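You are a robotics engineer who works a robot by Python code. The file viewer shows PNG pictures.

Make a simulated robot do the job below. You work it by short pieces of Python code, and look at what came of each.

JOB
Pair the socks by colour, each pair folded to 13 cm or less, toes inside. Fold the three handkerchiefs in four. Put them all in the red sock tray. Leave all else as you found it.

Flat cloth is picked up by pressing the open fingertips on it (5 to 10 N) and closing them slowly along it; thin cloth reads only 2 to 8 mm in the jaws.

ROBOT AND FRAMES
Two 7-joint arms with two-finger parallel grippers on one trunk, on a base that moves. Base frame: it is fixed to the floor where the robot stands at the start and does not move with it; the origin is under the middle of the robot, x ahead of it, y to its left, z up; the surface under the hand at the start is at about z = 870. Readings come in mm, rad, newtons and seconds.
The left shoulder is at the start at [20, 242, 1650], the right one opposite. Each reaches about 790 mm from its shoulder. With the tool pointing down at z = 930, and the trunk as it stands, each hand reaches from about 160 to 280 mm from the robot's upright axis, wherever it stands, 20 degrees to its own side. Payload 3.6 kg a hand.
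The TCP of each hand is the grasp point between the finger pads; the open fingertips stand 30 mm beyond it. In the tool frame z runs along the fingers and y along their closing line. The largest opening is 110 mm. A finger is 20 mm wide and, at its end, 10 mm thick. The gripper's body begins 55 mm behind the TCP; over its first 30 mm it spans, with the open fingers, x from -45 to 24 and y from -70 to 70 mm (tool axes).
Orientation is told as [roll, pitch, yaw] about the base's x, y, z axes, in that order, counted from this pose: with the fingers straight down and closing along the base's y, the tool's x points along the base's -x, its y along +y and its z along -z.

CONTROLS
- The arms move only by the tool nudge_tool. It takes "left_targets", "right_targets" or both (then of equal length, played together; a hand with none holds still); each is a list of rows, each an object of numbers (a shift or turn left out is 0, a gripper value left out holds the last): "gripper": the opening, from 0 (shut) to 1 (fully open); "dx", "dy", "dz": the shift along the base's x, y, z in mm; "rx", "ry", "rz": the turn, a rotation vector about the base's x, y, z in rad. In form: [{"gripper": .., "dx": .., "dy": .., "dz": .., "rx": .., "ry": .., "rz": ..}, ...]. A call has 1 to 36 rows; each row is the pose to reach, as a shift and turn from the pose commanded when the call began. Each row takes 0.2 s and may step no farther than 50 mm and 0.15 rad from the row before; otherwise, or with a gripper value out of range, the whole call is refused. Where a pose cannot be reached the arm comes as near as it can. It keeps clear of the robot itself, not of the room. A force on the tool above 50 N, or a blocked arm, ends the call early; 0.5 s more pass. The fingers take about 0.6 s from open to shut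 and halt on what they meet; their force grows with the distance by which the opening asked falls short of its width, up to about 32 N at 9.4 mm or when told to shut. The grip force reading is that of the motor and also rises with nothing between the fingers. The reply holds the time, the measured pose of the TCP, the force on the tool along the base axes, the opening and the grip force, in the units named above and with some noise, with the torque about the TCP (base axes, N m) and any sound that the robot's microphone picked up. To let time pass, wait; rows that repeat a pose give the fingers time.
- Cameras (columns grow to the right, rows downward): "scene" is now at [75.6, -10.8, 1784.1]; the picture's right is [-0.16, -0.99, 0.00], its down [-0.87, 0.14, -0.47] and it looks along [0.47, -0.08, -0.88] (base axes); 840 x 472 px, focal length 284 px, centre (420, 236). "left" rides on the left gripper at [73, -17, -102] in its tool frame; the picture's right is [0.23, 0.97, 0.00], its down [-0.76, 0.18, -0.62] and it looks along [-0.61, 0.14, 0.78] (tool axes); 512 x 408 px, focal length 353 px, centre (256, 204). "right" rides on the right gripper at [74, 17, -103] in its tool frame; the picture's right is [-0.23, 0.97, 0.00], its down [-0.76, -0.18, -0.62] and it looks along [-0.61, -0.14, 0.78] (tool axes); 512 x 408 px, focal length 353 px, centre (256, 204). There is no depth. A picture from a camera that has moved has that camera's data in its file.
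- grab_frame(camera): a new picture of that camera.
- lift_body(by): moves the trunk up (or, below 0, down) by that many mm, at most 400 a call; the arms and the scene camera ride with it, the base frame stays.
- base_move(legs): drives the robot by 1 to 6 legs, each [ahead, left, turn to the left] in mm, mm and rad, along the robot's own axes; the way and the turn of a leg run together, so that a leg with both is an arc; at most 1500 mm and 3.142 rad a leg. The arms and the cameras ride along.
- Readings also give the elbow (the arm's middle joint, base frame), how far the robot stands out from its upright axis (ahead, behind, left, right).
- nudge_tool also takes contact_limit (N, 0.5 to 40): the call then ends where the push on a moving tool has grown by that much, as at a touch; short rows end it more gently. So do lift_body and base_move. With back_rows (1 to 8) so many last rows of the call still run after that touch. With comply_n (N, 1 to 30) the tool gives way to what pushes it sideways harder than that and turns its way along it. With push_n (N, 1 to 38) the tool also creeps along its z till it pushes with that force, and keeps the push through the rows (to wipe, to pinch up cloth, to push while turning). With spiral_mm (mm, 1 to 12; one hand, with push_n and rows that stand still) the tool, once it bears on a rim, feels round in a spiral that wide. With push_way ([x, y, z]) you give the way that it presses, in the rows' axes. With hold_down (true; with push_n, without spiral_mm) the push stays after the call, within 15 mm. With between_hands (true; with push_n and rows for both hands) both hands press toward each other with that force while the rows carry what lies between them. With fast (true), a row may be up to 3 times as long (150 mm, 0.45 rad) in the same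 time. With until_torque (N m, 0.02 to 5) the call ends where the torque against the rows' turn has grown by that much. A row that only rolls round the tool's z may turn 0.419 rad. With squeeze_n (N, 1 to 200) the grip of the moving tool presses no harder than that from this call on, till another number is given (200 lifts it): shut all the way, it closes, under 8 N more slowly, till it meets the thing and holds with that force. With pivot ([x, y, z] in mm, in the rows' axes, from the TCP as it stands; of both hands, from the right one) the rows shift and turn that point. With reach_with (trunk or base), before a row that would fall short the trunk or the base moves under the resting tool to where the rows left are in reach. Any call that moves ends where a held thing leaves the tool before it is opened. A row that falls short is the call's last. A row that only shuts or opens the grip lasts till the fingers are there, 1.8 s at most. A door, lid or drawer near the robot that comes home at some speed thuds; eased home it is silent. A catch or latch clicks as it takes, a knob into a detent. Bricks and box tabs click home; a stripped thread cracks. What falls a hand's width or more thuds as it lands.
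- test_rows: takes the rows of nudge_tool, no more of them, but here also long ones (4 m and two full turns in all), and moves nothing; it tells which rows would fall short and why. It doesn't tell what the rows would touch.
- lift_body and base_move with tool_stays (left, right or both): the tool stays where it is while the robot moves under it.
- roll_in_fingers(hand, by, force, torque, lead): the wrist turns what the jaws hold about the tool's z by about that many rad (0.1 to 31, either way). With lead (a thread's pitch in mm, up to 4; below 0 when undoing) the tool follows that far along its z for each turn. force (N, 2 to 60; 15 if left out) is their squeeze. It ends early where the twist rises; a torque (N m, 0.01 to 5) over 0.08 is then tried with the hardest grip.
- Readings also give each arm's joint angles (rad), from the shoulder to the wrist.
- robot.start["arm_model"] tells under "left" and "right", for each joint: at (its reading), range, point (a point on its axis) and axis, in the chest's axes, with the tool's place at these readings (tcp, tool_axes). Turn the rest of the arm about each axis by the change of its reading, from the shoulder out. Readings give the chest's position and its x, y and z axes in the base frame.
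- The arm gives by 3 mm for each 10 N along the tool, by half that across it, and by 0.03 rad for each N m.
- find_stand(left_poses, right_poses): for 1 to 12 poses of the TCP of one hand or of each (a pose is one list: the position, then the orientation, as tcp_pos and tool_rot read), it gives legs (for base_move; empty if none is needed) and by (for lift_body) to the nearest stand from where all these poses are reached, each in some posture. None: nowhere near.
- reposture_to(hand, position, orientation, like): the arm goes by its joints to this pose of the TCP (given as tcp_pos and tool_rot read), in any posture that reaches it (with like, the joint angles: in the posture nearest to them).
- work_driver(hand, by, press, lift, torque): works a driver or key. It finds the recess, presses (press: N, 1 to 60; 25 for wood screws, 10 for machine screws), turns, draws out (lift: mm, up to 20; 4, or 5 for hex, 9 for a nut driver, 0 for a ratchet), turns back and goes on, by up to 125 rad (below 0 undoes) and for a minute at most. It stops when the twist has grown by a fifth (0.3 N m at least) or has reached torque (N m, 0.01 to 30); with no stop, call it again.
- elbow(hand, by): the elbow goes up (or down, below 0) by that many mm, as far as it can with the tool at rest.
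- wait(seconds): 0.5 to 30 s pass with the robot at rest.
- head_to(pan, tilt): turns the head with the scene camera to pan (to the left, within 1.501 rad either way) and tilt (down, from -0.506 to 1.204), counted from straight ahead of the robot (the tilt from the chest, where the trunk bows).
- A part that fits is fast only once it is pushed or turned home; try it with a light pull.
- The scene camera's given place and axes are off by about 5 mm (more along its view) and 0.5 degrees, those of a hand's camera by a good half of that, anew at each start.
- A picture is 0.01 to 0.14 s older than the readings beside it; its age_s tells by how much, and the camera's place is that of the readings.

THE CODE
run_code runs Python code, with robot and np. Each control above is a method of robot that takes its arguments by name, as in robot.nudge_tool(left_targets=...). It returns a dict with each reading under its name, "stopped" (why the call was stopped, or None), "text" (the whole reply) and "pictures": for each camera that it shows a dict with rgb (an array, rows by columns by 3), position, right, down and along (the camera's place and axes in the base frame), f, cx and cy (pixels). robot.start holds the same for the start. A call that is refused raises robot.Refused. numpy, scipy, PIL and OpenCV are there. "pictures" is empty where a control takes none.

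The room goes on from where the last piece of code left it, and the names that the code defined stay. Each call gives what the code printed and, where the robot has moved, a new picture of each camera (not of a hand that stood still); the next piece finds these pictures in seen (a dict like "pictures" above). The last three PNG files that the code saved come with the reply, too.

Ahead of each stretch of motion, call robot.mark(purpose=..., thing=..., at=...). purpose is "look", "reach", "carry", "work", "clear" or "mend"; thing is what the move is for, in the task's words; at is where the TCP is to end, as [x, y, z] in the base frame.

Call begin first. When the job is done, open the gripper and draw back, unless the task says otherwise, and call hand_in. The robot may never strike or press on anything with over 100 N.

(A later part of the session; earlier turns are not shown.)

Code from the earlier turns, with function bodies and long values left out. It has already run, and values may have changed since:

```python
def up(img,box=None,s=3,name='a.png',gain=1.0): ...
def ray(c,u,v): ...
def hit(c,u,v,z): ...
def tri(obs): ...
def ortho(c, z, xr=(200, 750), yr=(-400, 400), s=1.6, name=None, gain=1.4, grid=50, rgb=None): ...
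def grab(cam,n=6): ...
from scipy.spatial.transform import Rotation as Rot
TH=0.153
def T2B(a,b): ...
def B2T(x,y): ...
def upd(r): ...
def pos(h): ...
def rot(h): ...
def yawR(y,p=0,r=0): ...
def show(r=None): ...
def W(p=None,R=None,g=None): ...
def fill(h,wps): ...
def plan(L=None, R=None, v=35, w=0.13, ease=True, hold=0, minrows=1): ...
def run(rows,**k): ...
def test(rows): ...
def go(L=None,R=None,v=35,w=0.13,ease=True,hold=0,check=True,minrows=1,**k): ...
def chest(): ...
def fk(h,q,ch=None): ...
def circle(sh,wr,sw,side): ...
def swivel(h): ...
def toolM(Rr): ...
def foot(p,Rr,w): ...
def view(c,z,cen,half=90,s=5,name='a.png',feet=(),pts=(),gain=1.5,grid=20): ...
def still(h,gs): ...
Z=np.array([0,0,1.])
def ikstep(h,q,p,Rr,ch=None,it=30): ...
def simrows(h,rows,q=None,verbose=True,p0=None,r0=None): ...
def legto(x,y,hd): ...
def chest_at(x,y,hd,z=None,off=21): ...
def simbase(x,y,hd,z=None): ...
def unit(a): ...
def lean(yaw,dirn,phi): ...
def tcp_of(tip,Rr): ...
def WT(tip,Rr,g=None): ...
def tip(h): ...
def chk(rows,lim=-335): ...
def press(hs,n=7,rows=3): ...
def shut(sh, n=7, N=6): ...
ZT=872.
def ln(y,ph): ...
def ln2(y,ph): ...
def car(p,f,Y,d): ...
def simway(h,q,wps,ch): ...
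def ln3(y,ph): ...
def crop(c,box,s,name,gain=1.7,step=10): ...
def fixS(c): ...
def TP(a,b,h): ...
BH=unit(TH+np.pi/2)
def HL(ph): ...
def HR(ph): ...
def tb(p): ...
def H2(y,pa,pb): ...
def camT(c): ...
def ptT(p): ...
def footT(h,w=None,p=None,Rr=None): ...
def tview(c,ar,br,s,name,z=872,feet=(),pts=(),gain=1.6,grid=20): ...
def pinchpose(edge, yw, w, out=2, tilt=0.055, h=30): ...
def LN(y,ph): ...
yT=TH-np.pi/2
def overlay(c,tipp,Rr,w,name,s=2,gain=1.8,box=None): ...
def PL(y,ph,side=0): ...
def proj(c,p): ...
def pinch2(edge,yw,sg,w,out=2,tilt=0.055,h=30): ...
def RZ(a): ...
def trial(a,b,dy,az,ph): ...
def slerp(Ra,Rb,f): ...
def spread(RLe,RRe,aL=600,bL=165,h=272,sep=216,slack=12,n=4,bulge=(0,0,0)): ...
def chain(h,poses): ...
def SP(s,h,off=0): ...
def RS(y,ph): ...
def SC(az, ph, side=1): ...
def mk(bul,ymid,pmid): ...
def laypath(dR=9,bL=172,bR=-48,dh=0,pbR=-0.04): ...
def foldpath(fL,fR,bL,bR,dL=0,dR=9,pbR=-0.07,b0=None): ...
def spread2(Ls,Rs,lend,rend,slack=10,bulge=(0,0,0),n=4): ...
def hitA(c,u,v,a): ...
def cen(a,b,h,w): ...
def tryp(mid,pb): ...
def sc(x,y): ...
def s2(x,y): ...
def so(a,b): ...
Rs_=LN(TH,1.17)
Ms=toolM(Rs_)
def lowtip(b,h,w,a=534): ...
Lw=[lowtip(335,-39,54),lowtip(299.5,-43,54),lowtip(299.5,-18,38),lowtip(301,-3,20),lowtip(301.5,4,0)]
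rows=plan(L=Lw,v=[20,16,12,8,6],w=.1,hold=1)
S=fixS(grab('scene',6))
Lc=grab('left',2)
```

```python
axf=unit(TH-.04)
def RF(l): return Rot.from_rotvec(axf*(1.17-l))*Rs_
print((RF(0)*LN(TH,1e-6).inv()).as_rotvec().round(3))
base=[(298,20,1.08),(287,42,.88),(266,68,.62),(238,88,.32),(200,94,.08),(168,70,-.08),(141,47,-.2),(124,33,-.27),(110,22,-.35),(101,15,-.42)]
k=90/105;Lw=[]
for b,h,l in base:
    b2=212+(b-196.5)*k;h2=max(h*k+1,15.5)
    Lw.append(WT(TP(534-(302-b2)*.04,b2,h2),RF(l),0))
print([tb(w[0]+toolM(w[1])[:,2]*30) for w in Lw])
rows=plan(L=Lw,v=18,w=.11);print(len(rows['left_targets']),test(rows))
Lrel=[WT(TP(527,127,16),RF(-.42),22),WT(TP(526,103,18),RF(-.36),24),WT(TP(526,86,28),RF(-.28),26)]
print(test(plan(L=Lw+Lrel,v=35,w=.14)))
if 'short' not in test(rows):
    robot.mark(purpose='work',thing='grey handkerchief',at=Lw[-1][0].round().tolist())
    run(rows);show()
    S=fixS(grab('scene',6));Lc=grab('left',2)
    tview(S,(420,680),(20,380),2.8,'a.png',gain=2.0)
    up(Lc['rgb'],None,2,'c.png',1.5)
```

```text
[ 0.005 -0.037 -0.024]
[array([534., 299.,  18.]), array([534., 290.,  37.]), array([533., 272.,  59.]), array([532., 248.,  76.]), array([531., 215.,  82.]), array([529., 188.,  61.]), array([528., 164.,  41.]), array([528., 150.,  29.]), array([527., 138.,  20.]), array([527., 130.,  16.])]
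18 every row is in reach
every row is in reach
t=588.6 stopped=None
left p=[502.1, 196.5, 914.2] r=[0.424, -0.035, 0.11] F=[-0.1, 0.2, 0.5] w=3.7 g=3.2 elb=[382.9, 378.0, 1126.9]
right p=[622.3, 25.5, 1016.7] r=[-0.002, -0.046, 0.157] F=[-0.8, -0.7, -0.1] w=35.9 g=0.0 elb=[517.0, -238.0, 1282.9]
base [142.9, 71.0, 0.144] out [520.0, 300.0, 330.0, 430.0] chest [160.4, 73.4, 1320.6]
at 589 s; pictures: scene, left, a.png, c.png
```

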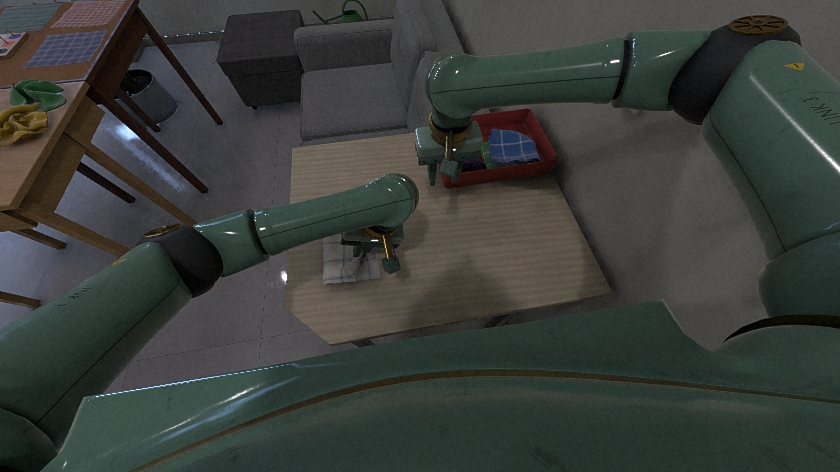

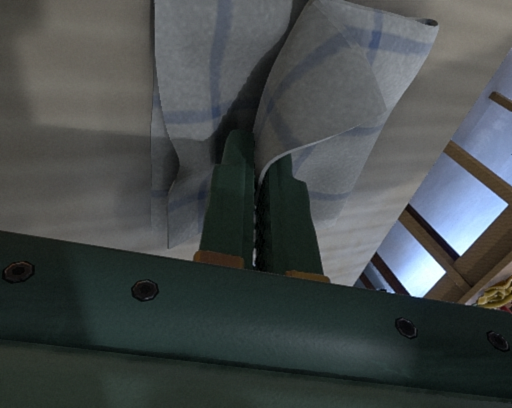

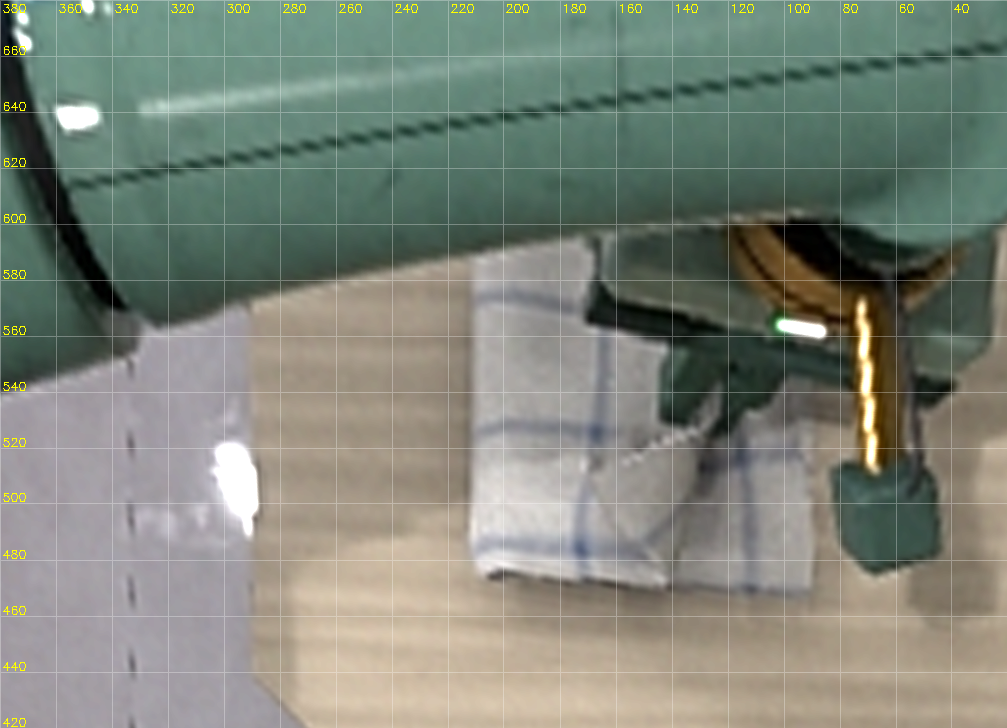

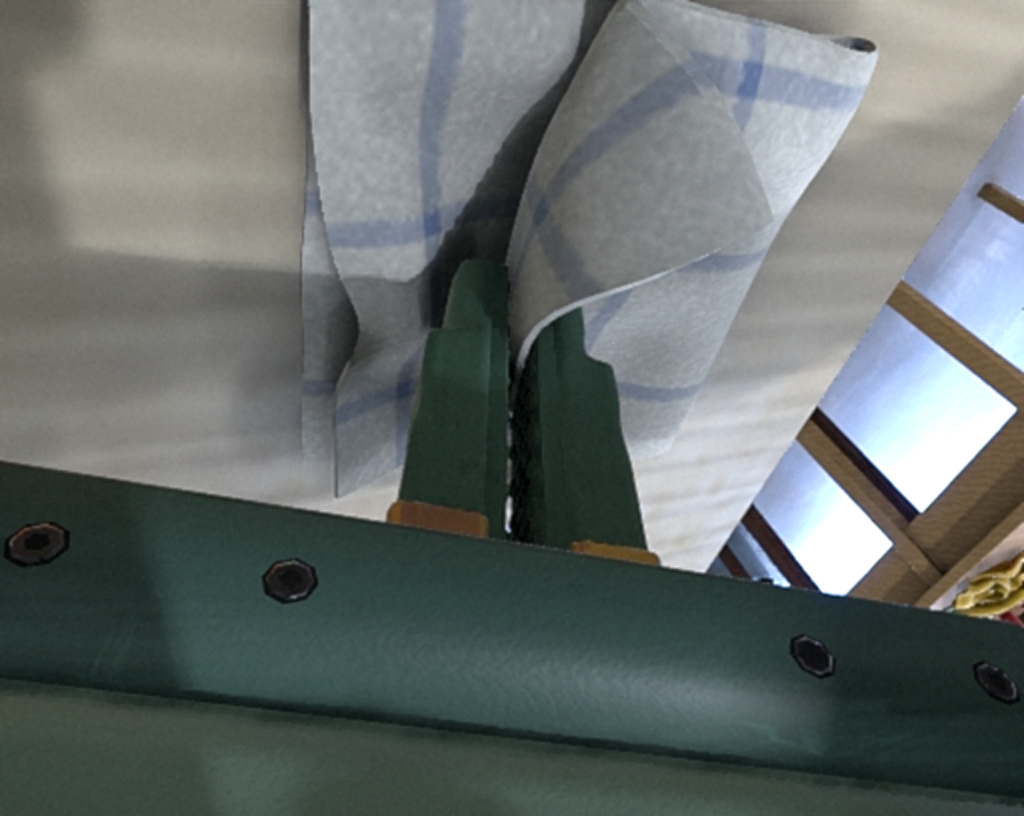

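```python
def so(a,b): return proj(S,TP(a,b,0))
p,e=tri([(S,*so(502,168)),(Lc,386,109)]);print(tb(p),e)
Lw=[WT(TP(527,126,17),RF(-.6),0),WT(TP(527,123,19),RF(-.8),0)]
Rw=[WT(TP(630,-72,150),H2(TH,.05,0)),WT(TP(640,-72,185),H2(TH,.05,0))]
chain('left',Lw);chain('right',Rw)
rows=plan(L=Lw,R=Rw,v=25,w=.1);print(len(rows['left_targets']))
if chk(rows):
    run(rows);show()
    S=fixS(grab('scene',6));Lc=grab('left',2)
    tview(S,(420,680),(20,380),2.8,'a.png',gain=2.0)
    up(Lc['rgb'],None,2,'c.png',1.5)
```

```text
[487. 158.  45.] [np.float64(4.2), np.float64(4.2)]
left [525. 109.  42.] [ 1.02  0.05 -1.64  1.38  1.87 -2.57  2.41] 0.0 elb [447. 275. 268.]
left [525. 102.  40.] [ 1.08 -0.11 -1.81  1.16  2.06 -2.68  2.51] 0.0 elb [448. 226. 282.]
right [629. -72. 180.] [ 1.59  0.49 -1.76  1.63  1.95 -1.6   1.63] 0.0 elb [ 476. -316.  431.]
right [639. -72. 215.] [ 1.65  0.48 -1.75  1.6   2.05 -1.66  1.62] 0.0 elb [ 477. -314.  451.]
5
right pred elbow end [ 520. -238. 1323.] min b -316 max err 0.0 q [ 1.65  0.48 -1.75  1.6   2.05 -1.66  1.62]
t=590.1 stopped=None
left p=[503.2, 180.5, 912.4] r=[0.797, -0.044, 0.094] F=[0.2, 0.2, 0.3] w=3.7 g=3.8 elb=[419.1, 288.0, 1174.1]
right p=[641.8, 25.9, 1086.7] r=[0.004, -0.05, 0.15] F=[-0.9, -0.7, -0.4] w=35.9 g=0.1 elb=[519.1, -239.0, 1323.0]
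base [142.9, 71.0, 0.144] out [530.0, 300.0, 300.0, 430.0] chest [160.3, 73.4, 1321.1]
at 590 s; pictures: scene, right, left, a.png, c.png
```

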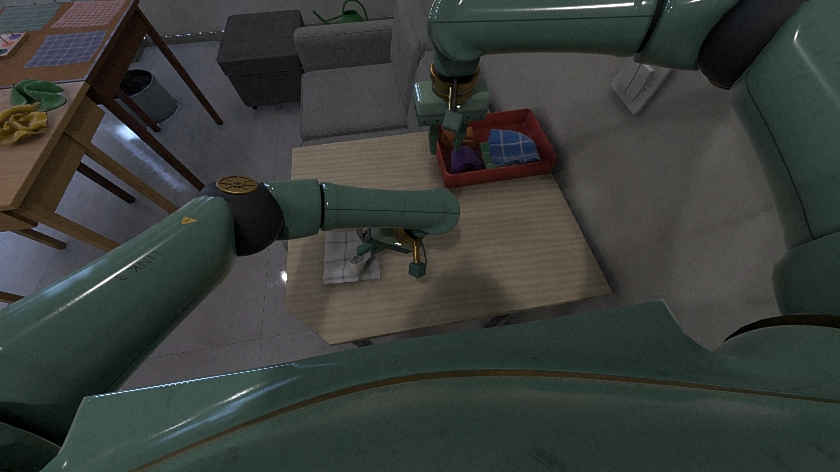

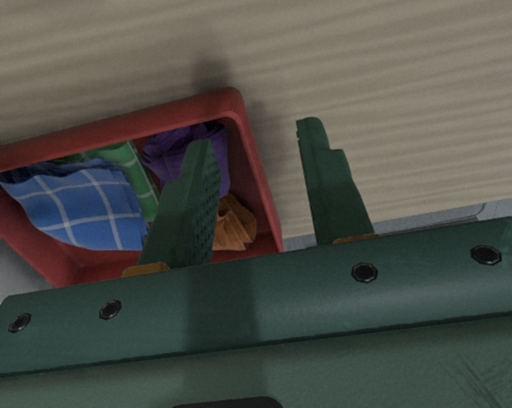

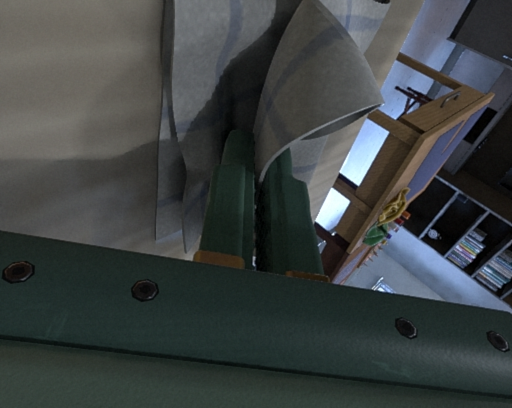

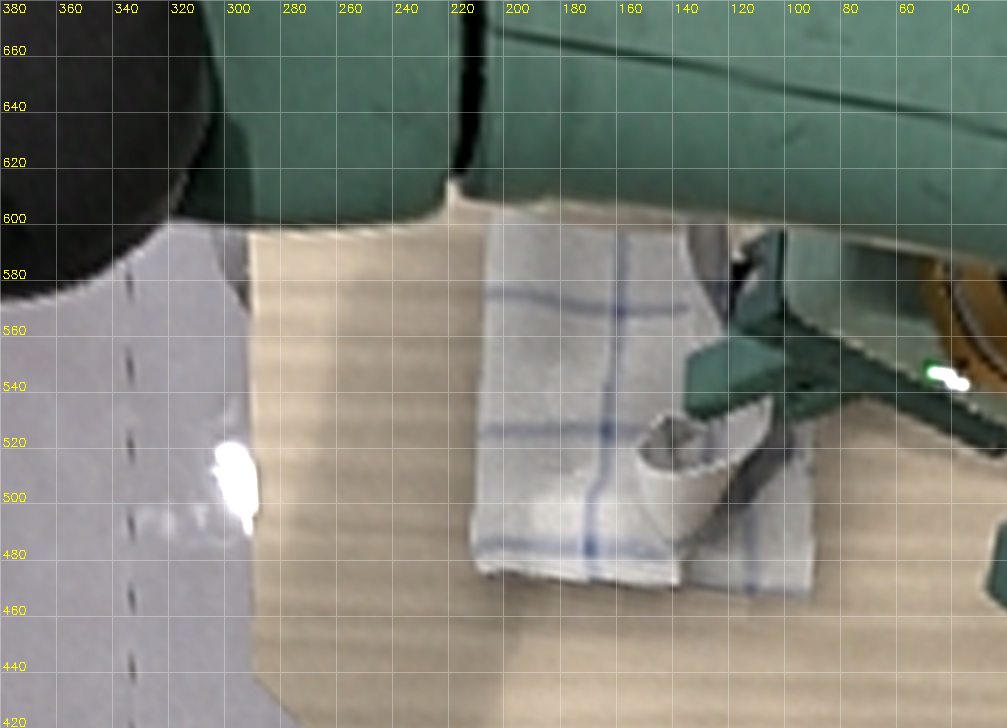

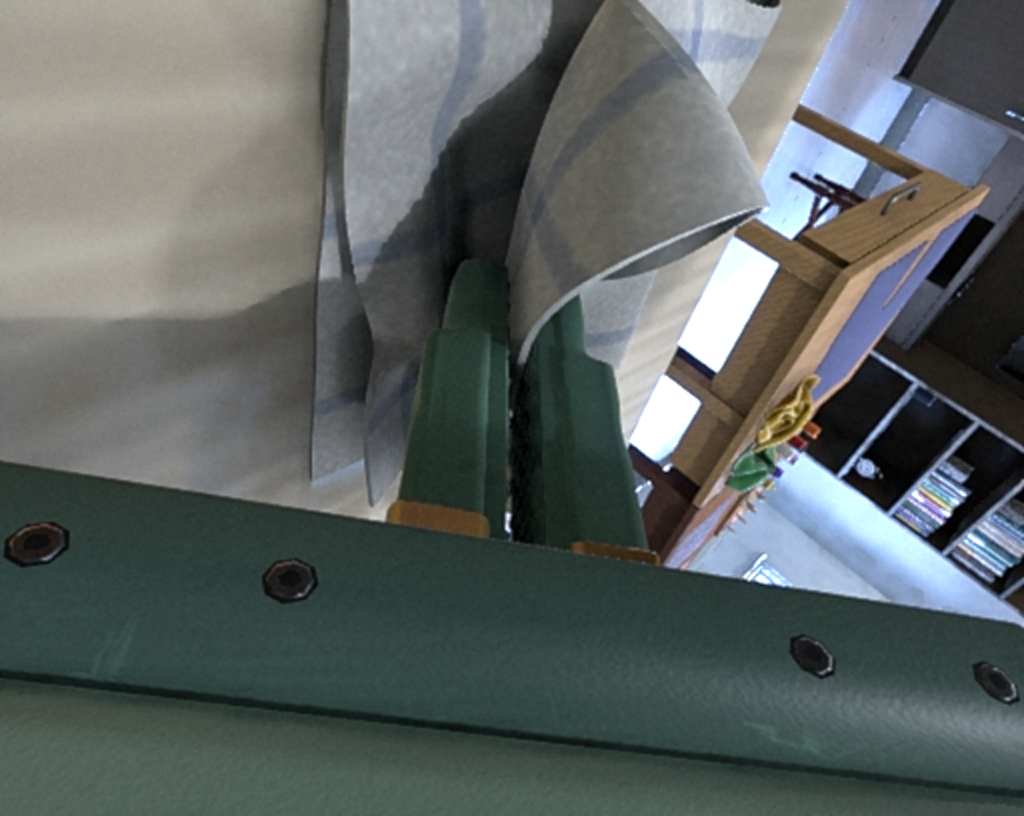

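```python
Lw=[WT(TP(527,122,22),RF(-.8),20),WT(TP(521,106,23),RF(-.76),21),WT(TP(511,89,24),RF(-.7),22),WT(TP(508,74,36),RF(-.62),22),WT(TP(515,85,80),RF(-.4),22),WT(TP(530,150,130),RF(-.1),22)]
chain('left',Lw)
rows=plan(L=Lw,v=[3,9,10,12,25,35],w=.11);print(len(rows['left_targets']))
print([round(r['gripper']*110) for r in rows['left_targets']])
if chk(rows):
    robot.mark(purpose='clear',thing='grey handkerchief',at=Lw[-1][0].round().tolist())
    run(rows);show()
    S=fixS(grab('scene',6));Lc=grab('left',2)
    tview(S,(420,680),(20,380),2.8,'a.png',gain=2.0)
    up(Lc['rgb'],None,2,'c.png',1.5)
```

```text
left [525. 101.  43.] [ 1.16 -0.14 -1.93  1.17  2.07 -2.51  2.42] 0.0 elb [459. 219. 303.]
left [519.  85.  45.] [ 1.16 -0.15 -1.91  1.17  2.06 -2.49  2.43] 0.0 elb [457. 213. 303.]
left [509.  70.  47.] [ 1.15 -0.16 -1.88  1.22  2.04 -2.46  2.44] 0.0 elb [457. 212. 303.]
left [506.  57.  60.] [ 1.18 -0.14 -1.83  1.29  2.03 -2.43  2.44] 0.0 elb [462. 218. 309.]
left [513.  73. 108.] [ 1.24  0.08 -1.68  1.61  2.   -2.35  2.42] 0.0 elb [479. 285. 327.]
left [529. 147. 160.] [ 1.18  0.49 -1.4   1.97  1.92 -2.21  2.18] 0.0 elb [454. 409. 329.]
12
[11, 20, 21, 21, 22, 22, 22, 22, 22, 22, 22, 22]
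t=593.2 stopped=None
left p=[500.6, 225.6, 1032.4] r=[0.1, -0.035, 0.126] F=[-0.2, 0.0, 0.4] w=20.7 g=0.1 elb=[388.1, 475.0, 1206.0]
right p=[641.9, 25.5, 1086.4] r=[0.004, -0.05, 0.15] F=[-1.1, -0.8, -0.1] w=35.9 g=0.1 elb=[519.1, -239.0, 1323.0]
base [142.9, 70.9, 0.144] out [530.0, 300.0, 420.0, 430.0] chest [160.6, 73.5, 1321.7]
at 593 s; pictures: scene, left, a.png, c.png
```

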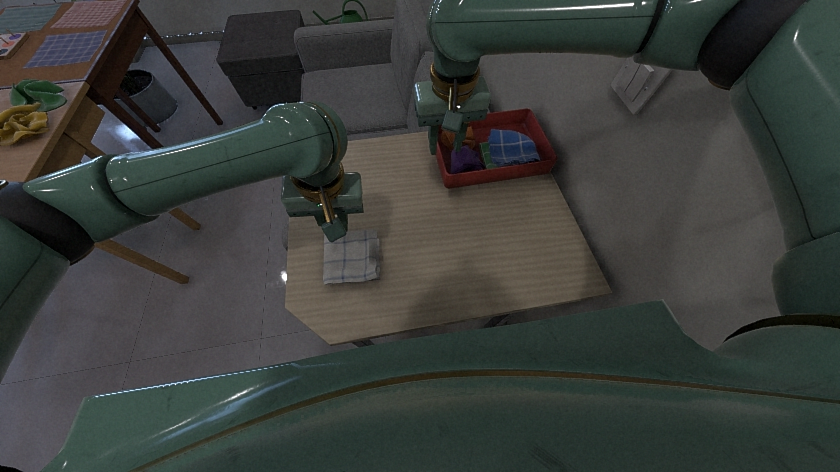

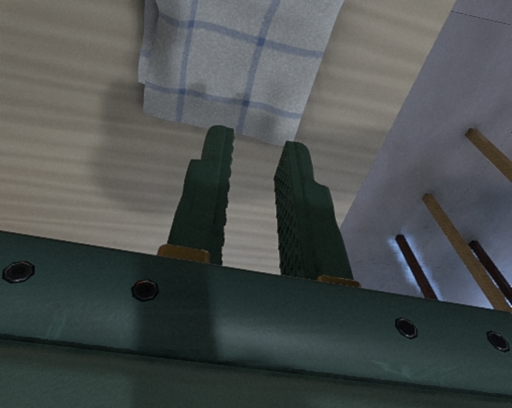

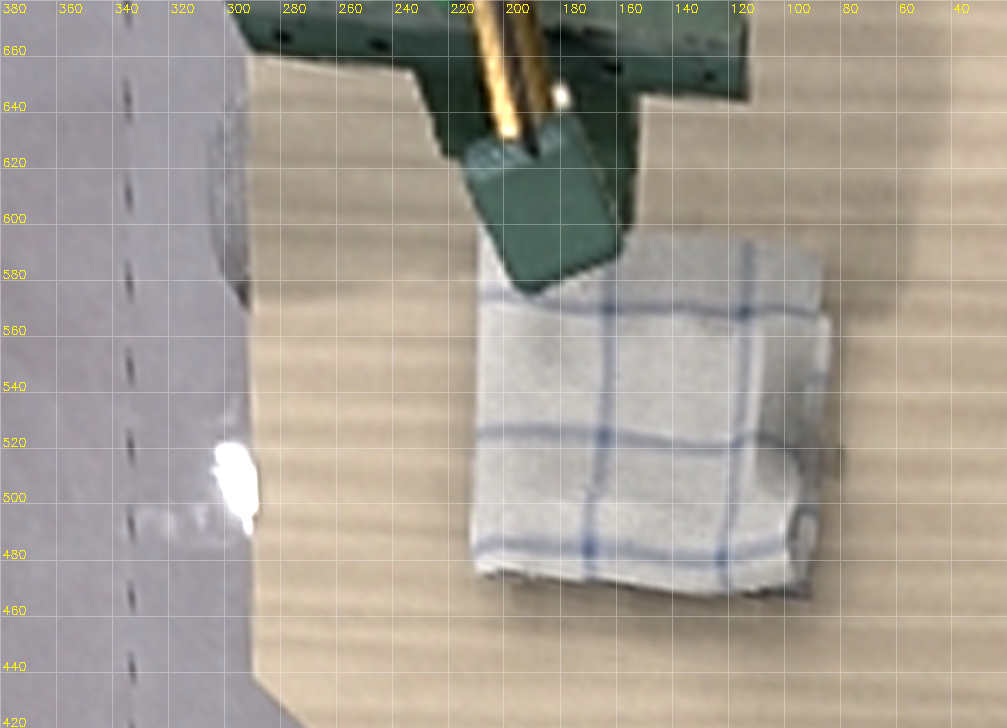

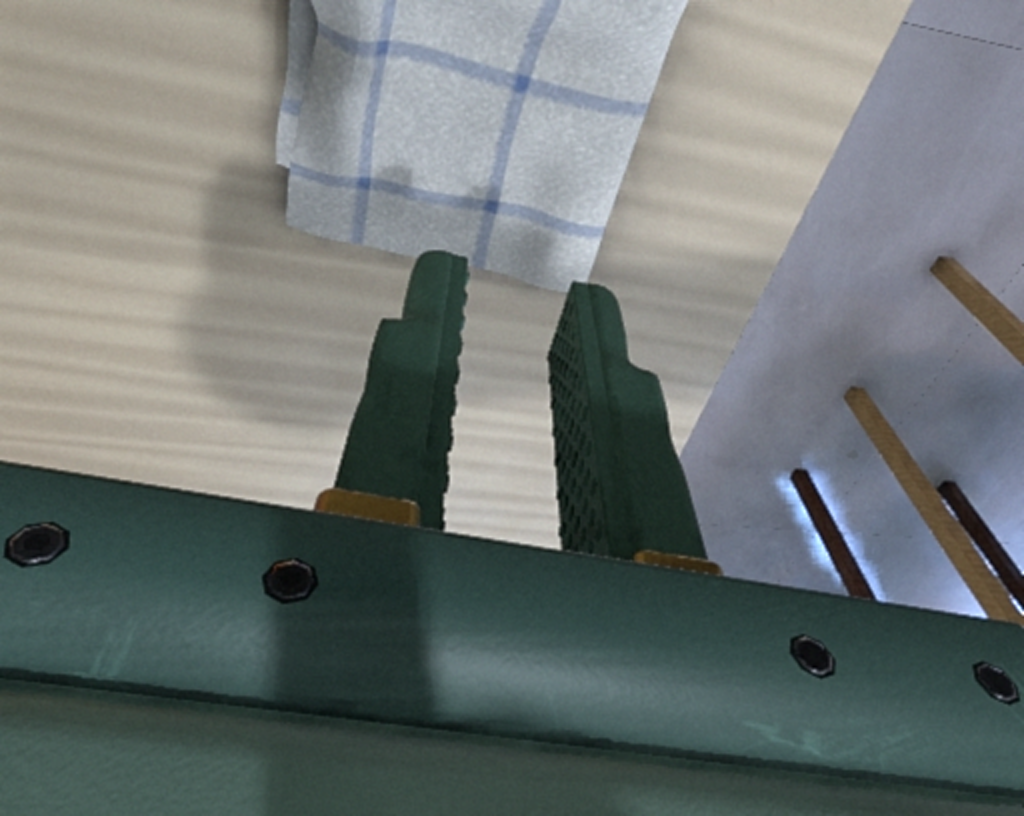

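```python
import linecache
fn=pinch2.__code__.co_filename;print(fn,RF.__code__.co_filename)
import re
pat=re.sub(r'\d+',r'(\\d+)',re.escape(fn))
keys=sorted([k for k in linecache.cache if re.fullmatch(pat,k)],key=lambda k:int(re.findall(r'\d+',k)[-1]))
print(len(keys))
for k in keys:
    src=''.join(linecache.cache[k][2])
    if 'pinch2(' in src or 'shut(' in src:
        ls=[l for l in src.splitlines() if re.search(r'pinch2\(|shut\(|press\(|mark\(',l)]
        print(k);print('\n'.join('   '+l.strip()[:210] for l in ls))
```

```text
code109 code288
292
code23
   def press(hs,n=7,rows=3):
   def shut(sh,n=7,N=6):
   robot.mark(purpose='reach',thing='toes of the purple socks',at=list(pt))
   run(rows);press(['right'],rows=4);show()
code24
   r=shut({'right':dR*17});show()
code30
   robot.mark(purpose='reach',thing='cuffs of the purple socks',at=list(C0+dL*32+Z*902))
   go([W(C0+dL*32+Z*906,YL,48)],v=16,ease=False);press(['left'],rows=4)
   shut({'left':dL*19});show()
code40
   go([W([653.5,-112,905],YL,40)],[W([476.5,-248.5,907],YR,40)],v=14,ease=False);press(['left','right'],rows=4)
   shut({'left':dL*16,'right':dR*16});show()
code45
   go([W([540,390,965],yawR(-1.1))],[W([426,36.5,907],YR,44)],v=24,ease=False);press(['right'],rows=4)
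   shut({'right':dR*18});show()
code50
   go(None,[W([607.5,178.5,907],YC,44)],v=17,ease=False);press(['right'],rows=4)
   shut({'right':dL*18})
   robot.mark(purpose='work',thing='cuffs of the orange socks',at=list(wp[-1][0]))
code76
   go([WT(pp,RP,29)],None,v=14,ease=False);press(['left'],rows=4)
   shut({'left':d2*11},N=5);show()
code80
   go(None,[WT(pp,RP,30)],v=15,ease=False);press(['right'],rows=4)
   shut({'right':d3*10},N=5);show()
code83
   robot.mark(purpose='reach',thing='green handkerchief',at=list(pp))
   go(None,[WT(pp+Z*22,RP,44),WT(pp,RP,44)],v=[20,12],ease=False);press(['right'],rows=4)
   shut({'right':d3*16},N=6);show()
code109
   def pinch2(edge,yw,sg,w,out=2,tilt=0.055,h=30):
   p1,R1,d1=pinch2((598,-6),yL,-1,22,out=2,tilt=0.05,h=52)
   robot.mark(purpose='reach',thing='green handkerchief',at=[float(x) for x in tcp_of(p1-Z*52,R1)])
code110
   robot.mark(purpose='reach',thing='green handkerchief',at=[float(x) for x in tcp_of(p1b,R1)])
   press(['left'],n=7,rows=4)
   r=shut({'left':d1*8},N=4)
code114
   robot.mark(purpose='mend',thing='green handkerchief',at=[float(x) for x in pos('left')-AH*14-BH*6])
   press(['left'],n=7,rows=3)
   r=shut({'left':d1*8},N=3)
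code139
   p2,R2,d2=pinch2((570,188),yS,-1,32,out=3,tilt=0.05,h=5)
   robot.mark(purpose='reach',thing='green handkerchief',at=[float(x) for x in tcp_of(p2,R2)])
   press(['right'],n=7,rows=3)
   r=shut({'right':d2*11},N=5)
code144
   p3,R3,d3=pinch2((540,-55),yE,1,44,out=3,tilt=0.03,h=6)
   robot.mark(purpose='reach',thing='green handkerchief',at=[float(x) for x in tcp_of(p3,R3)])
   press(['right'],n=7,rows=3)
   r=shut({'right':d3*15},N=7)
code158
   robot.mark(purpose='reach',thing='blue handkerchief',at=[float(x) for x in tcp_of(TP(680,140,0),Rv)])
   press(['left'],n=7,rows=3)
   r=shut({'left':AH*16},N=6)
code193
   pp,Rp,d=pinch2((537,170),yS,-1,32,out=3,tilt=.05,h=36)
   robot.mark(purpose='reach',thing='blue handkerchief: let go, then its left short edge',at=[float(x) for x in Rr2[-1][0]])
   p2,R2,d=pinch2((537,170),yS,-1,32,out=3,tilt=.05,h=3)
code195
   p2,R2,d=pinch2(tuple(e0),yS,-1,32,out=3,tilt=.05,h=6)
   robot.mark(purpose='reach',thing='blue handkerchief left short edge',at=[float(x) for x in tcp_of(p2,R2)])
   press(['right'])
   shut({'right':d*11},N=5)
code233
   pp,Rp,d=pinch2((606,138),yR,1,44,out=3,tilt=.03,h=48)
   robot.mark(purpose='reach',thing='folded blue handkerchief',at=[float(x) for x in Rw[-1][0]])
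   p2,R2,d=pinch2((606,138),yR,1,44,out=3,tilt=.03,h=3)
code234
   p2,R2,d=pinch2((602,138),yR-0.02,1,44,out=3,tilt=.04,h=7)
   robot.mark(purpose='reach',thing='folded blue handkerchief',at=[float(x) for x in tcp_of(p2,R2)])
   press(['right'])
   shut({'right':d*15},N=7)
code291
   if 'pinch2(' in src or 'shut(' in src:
at 593 s; pictures: none, as the robot has not moved
```

```python
for uv in [(321,54),(300,116),(342,2)]: print([tb(hit(Lc,*uv,ZT+h)) for h in (3,8,14)])
for s_,l_ in [((524,163),(261,41.5)),((569,163),(246,103)),((522,117),(190.5,24))]:
    p,e=tri([(S,*so(*s_)),(Lc,*l_)]);print(tb(p),e)
pp,Rp,d=pinch2((533,207),TH-.02,-1,40,out=3,tilt=.09,h=45)
Rw=[WT(TP(590,40,150),H2(TH,.03,-.03),38),WT(TP(545,160,95),Rp,40),WT(pp,Rp,40)]
Lw=[WT(TP(520,270,160),H2(TH,0,0)),WT(TP(500,380,170),H2(TH,.05,0)),WT(TP(495,400,170),H2(TH,.05,0),60)]
p2,R2,d=pinch2((533,207),TH-.02,-1,40,out=3,tilt=.09,h=0)
carry=[WT(p2+d*16,R2),WT(TP(533,160,60),H2(TH,0,0)),WT(TP(550,110,140),H2(0,.05,0)),WT(TP(630,10,185),H2(-.45,.25,-.05)),WT(TP(720,-130,190),H2(-.95,.45,-.1)),WT(TP(795,-250,175),H2(-1.3,.55,-.1)),WT(TP(825,-292,135),H2(yT,.6,-.05)),WT(TP(790,-295,112),H2(yT,.55,-.05)),WT(TP(760,-295,80),H2(yT,.45,-.05)),WT(TP(750,-295,45),H2(yT,.35,-.05))]
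chain('right',Rw+[WT(p2,R2)]+carry);chain('left',Lw)
rows=plan(L=Lw,R=Rw,v=[35,35,22],w=.12);print(len(rows['left_targets']),chk(rows));print(swivel('right'))
```

```text
[array([523., 209.,   3.]), array([521., 207.,   8.]), array([520., 205.,  14.])]
[array([572., 208.,   3.]), array([570., 206.,   8.]), array([567., 204.,  14.])]
[array([488., 212.,   3.]), array([488., 210.,   8.]), array([487., 208.,  14.])]
[522. 163.   4.] [np.float64(1.1), np.float64(1.1)]
[572. 164.  -5.] [np.float64(0.1), np.float64(0.1)]
[519. 116.   7.] [np.float64(0.1), np.float64(0.1)]
right [589.  41. 180.] [ 1.61  0.18 -1.8   1.55  2.01 -1.63  1.87] 0.0 elb [ 500. -222.  437.]
right [545. 163. 125.] [ 1.48 -0.25 -1.86  1.16  2.02 -1.64  1.95] 0.0 elb [479. -90. 397.]
right [533. 193.  75.] [ 1.34 -0.39 -1.91  0.94  1.94 -1.58  1.87] 0.0 elb [453. -51. 361.]
right [533. 193.  30.] [ 1.17 -0.4  -1.84  0.77  1.76 -1.57  1.78] 15.2 elb [433. -47. 320.]
right [532. 177.  30.] [ 1.18 -0.35 -1.83  0.89  1.74 -1.59  1.83] 0.0 elb [442. -62. 320.]
right [533. 160.  90.] [ 1.31 -0.17 -1.76  1.24  1.8  -1.61  1.94] 0.0 elb [ 475. -115.  351.]
right [549. 110. 170.] [ 1.51  0.02 -1.73  1.54  1.92 -1.69  2.2 ] 0.0 elb [ 498. -172.  409.]
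right [623.  11. 214.] [ 1.65  0.28 -1.76  1.67  1.82 -1.67  2.54] 0.0 elb [ 496. -253.  451.]
right [ 707. -127.  217.] [ 1.62  0.59 -1.76  1.66  1.53 -1.51  2.7 ] 0.0 elb [ 463. -344.  442.]
right [ 779. -247.  200.] [ 1.52  0.73 -1.68  1.38  1.39 -1.2   2.59] 0.0 elb [ 438. -380.  419.]
right [ 808. -291.  160.] [ 1.41  0.71 -1.64  1.14  1.36 -0.95  2.45] 0.0 elb [ 437. -375.  392.]
right [ 774. -294.  138.] [ 1.38  0.78 -1.67  1.27  1.33 -0.98  2.53] 0.0 elb [ 422. -394.  388.]
right [ 747. -294.  107.] [ 1.35  0.79 -1.69  1.3   1.39 -1.02  2.54] 0.0 elb [ 418. -396.  381.]
right [ 740. -294.   73.] [ 1.31  0.72 -1.7   1.17  1.5  -1.04  2.45] 0.0 elb [ 427. -380.  367.]
left [520. 270. 190.] [ 1.12  0.93 -1.22  2.15  1.99 -2.07  1.86] 0.0 elb [380. 522. 356.]
left [499. 380. 200.] [ 0.97  1.31 -1.06  2.23  1.92 -1.86  1.48] 0.0 elb [284. 584. 396.]
left [494. 400. 200.] [ 0.94  1.38 -1.04  2.22  1.91 -1.81  1.39] 0.0 elb [267. 591. 407.]
right pred elbow end [ 456.   19. 1233.] min b -305 max err 0.0 q [ 1.34 -0.39 -1.91  0.94  1.93 -1.58  1.87]
12 True
(98, 1)
at 593 s; pictures: scene
```

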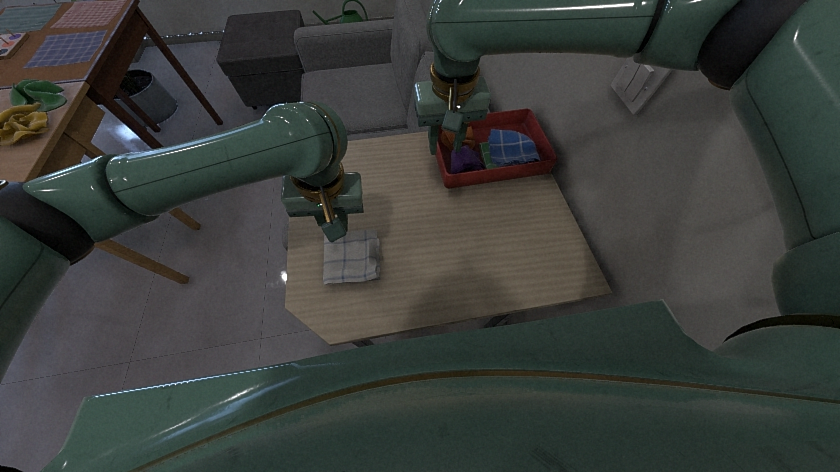

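```python
for a_,pa,tl in [(533,0,.09),(533,.05,.09),(530,.08,.09),(530,.08,.06)]:
    p2,R2,d=pinch2((a_,207),TH-.02,-1,40,out=3,tilt=tl,h=-2)
    R2=Rot.from_rotvec(-BH*pa)*R2
    w_=[WT(TP(590,40,150),H2(TH,.03,-.03),38),WT(TP(545,160,95),R2,40),WT(p2+Z*45,R2,40),WT(p2,R2,40)]
    rows=plan(R=w_,L=Lw+[Lw[-1]],v=35,w=.12);print(a_,pa,tl,tb(p2-toolM(R2)[:,2]*220),test(rows)[:200]);simrows('right',rows)
```

```text
533 0 0.09 [533. 210. 217.] every row is in reach
right pred elbow end [ 436.   20. 1193.] min b -305 max err 19.4 q [ 1.18 -0.4  -1.86  0.76  1.78 -1.55  1.77]
533 0.05 0.09 [522. 210. 217.] every row is in reach
right pred elbow end [ 439.   20. 1198.] min b -305 max err 11.1 q [ 1.2  -0.4  -1.92  0.83  1.75 -1.51  1.83]
530 0.08 0.09 [513. 210. 216.] every row is in reach
right pred elbow end [ 441.   19. 1202.] min b -305 max err 6.4 q [ 1.22 -0.4  -1.95  0.88  1.74 -1.49  1.88]
530 0.08 0.06 [512. 203. 217.] every row is in reach
right pred elbow end [ 446.   16. 1206.] min b -305 max err 0.0 q [ 1.24 -0.39 -1.97  0.93  1.74 -1.44  1.89]
at 593 s; pictures: scene
```

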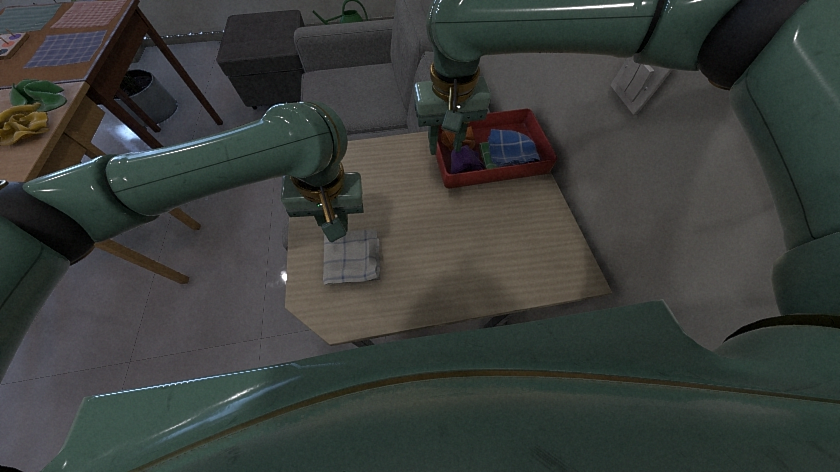

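```python
def spinep(b,h,a=531,w=40):
    p,R_,d=pinch2((a,b),TH-.02,-1,w,out=3,tilt=.09,h=h);return p,Rot.from_rotvec(-BH*.03)*R_,d
pp,Rp,d=spinep(208,42)
Rw=[WT(TP(590,40,150),H2(TH,.03,-.03),38),WT(TP(545,160,95),Rp,40),WT(pp,Rp,40)]
Lw=[WT(TP(520,270,160),H2(TH,0,0),35),WT(TP(505,370,170),H2(TH,.05,0),50),WT(TP(500,390,170),H2(TH,.05,0),55)]
rows=plan(L=Lw,R=Rw,v=[35,35,22],w=.12)
if chk(rows):
    robot.mark(purpose='reach',thing='folded grey handkerchief',at=tcp_of(spinep(208,0)[0],Rp).round().tolist())
    run(rows);show()
    Rc=grab('right',4);S=fixS(grab('scene',6))
    overlay(Rc,spinep(208,2)[0],Rp,40,'b.png',s=2,gain=1.6)
    tview(Rc,(440,640),(60,280),4,'a.png',z=ZT+6,gain=1.7)
```

```text
right pred elbow end [ 456.   18. 1232.] min b -305 max err 0.0 q [ 1.34 -0.39 -1.92  0.97  1.9  -1.56  1.91]
t=596.1 stopped=None
left p=[433.2, 461.7, 1071.8] r=[-0.002, -0.043, 0.148] F=[0.1, -0.2, 0.7] w=53.6 g=0.1 elb=[184.9, 623.0, 1274.0]
right p=[493.5, 272.7, 944.7] r=[-0.091, -0.031, 0.132] F=[-0.9, -0.8, -0.2] w=38.9 g=0.1 elb=[456.0, 19.2, 1233.1]
base [142.9, 71.0, 0.144] out [430.0, 300.0, 610.0, 310.0] chest [160.5, 73.9, 1321.5]
at 596 s; pictures: scene, right, left, b.png, a.png
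```

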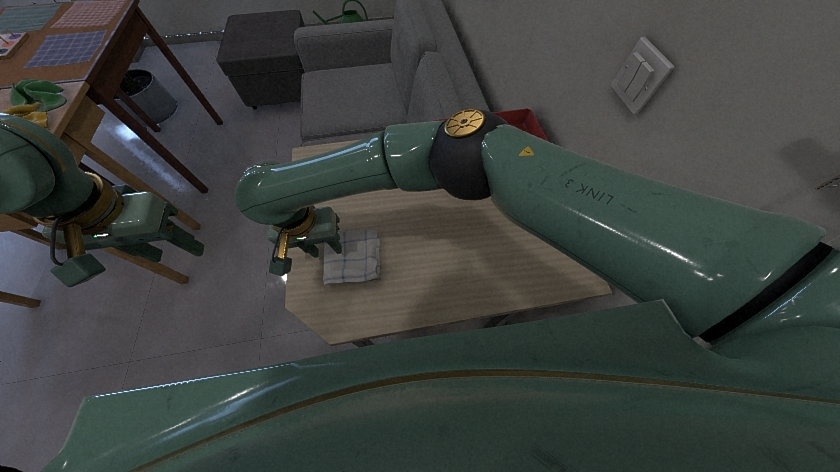

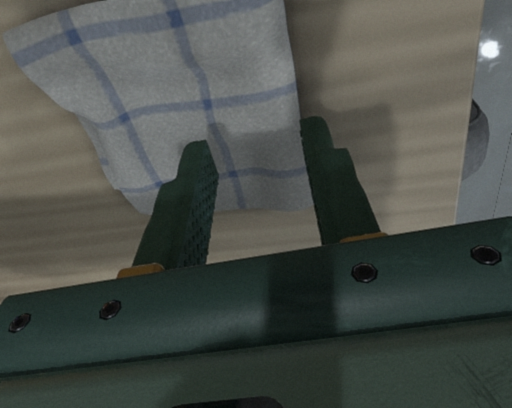

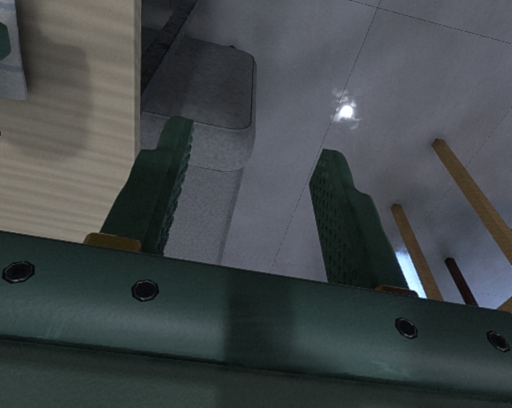

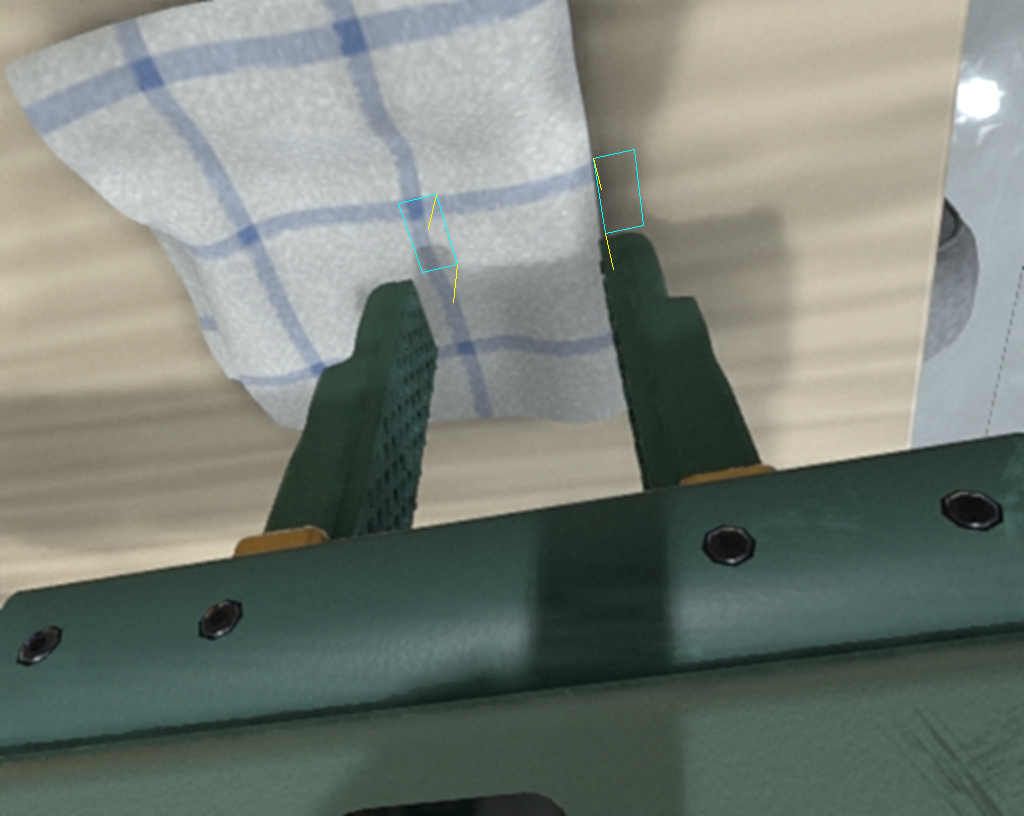

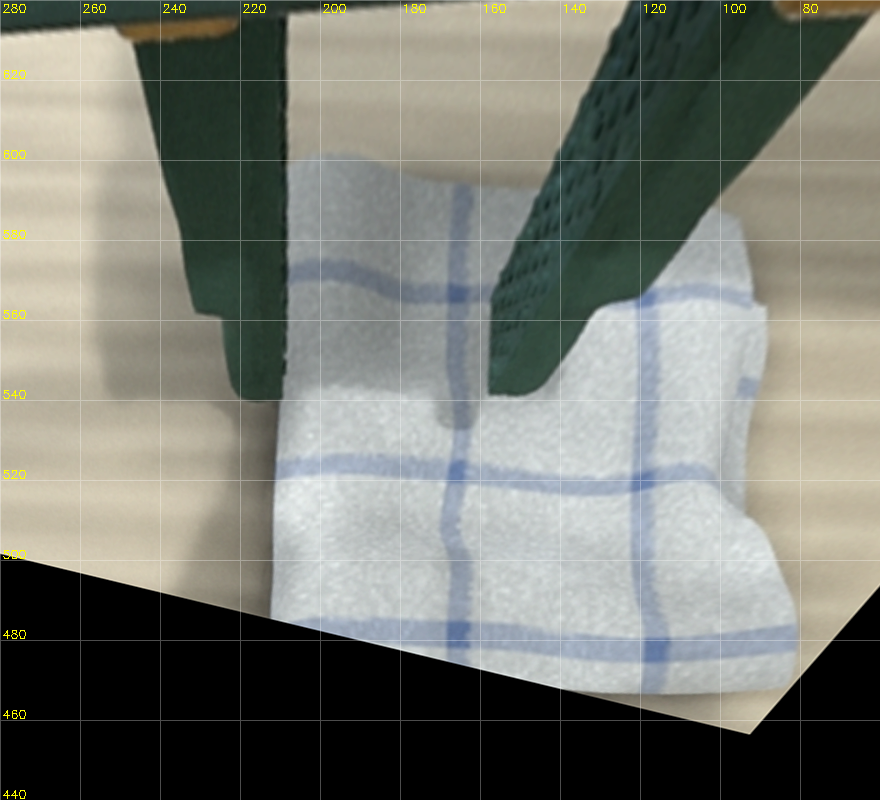

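```python
p2,R2,d=pinch2((532,212.5),TH-.03,-1,44,out=3,tilt=.10,h=7);R2=Rot.from_rotvec(-BH*.03)*R2
rows=plan(R=[WT(p2,R2,44)],v=16)
print(test(rows))
run(rows)
press(['right'])
print(tb(tip('right')))
Rc=grab('right',2);up(Rc['rgb'],None,2,'a.png',1.7)
shut({'right':d*17},N=7)
show()
Rc=grab('right',3);S=fixS(grab('scene',6));Lc=grab('left',2)
up(Rc['rgb'],None,2,'b.png',1.7)
tview(S,(420,680),(20,380),2.8,'c.png',gain=2.0)
```

```text
every row is in reach
press [([494.9, 274.1, 903.8], [-0.8, -0.6, 6.4])] 598.6
[532. 193.   2.]
shut [([496.7, 257.7, 903.1], [-0.7, 1.3, 6.4], 10.6, 28.7)] 600.7
t=600.7 stopped=None
left p=[432.3, 462.3, 1071.4] r=[0.0, -0.045, 0.148] F=[-0.1, -0.1, 0.4] w=53.6 g=0.1 elb=[184.0, 623.0, 1274.0]
right p=[496.7, 257.7, 903.1] r=[-0.094, -0.028, 0.127] F=[-0.7, 1.3, 6.4] w=10.6 g=28.7 elb=[438.9, 1.1, 1174.0]
base [142.9, 71.0, 0.144] out [430.0, 300.0, 610.0, 310.0] chest [160.1, 74.0, 1321.3]
at 601 s; pictures: scene, right, a.png, b.png, c.png
```

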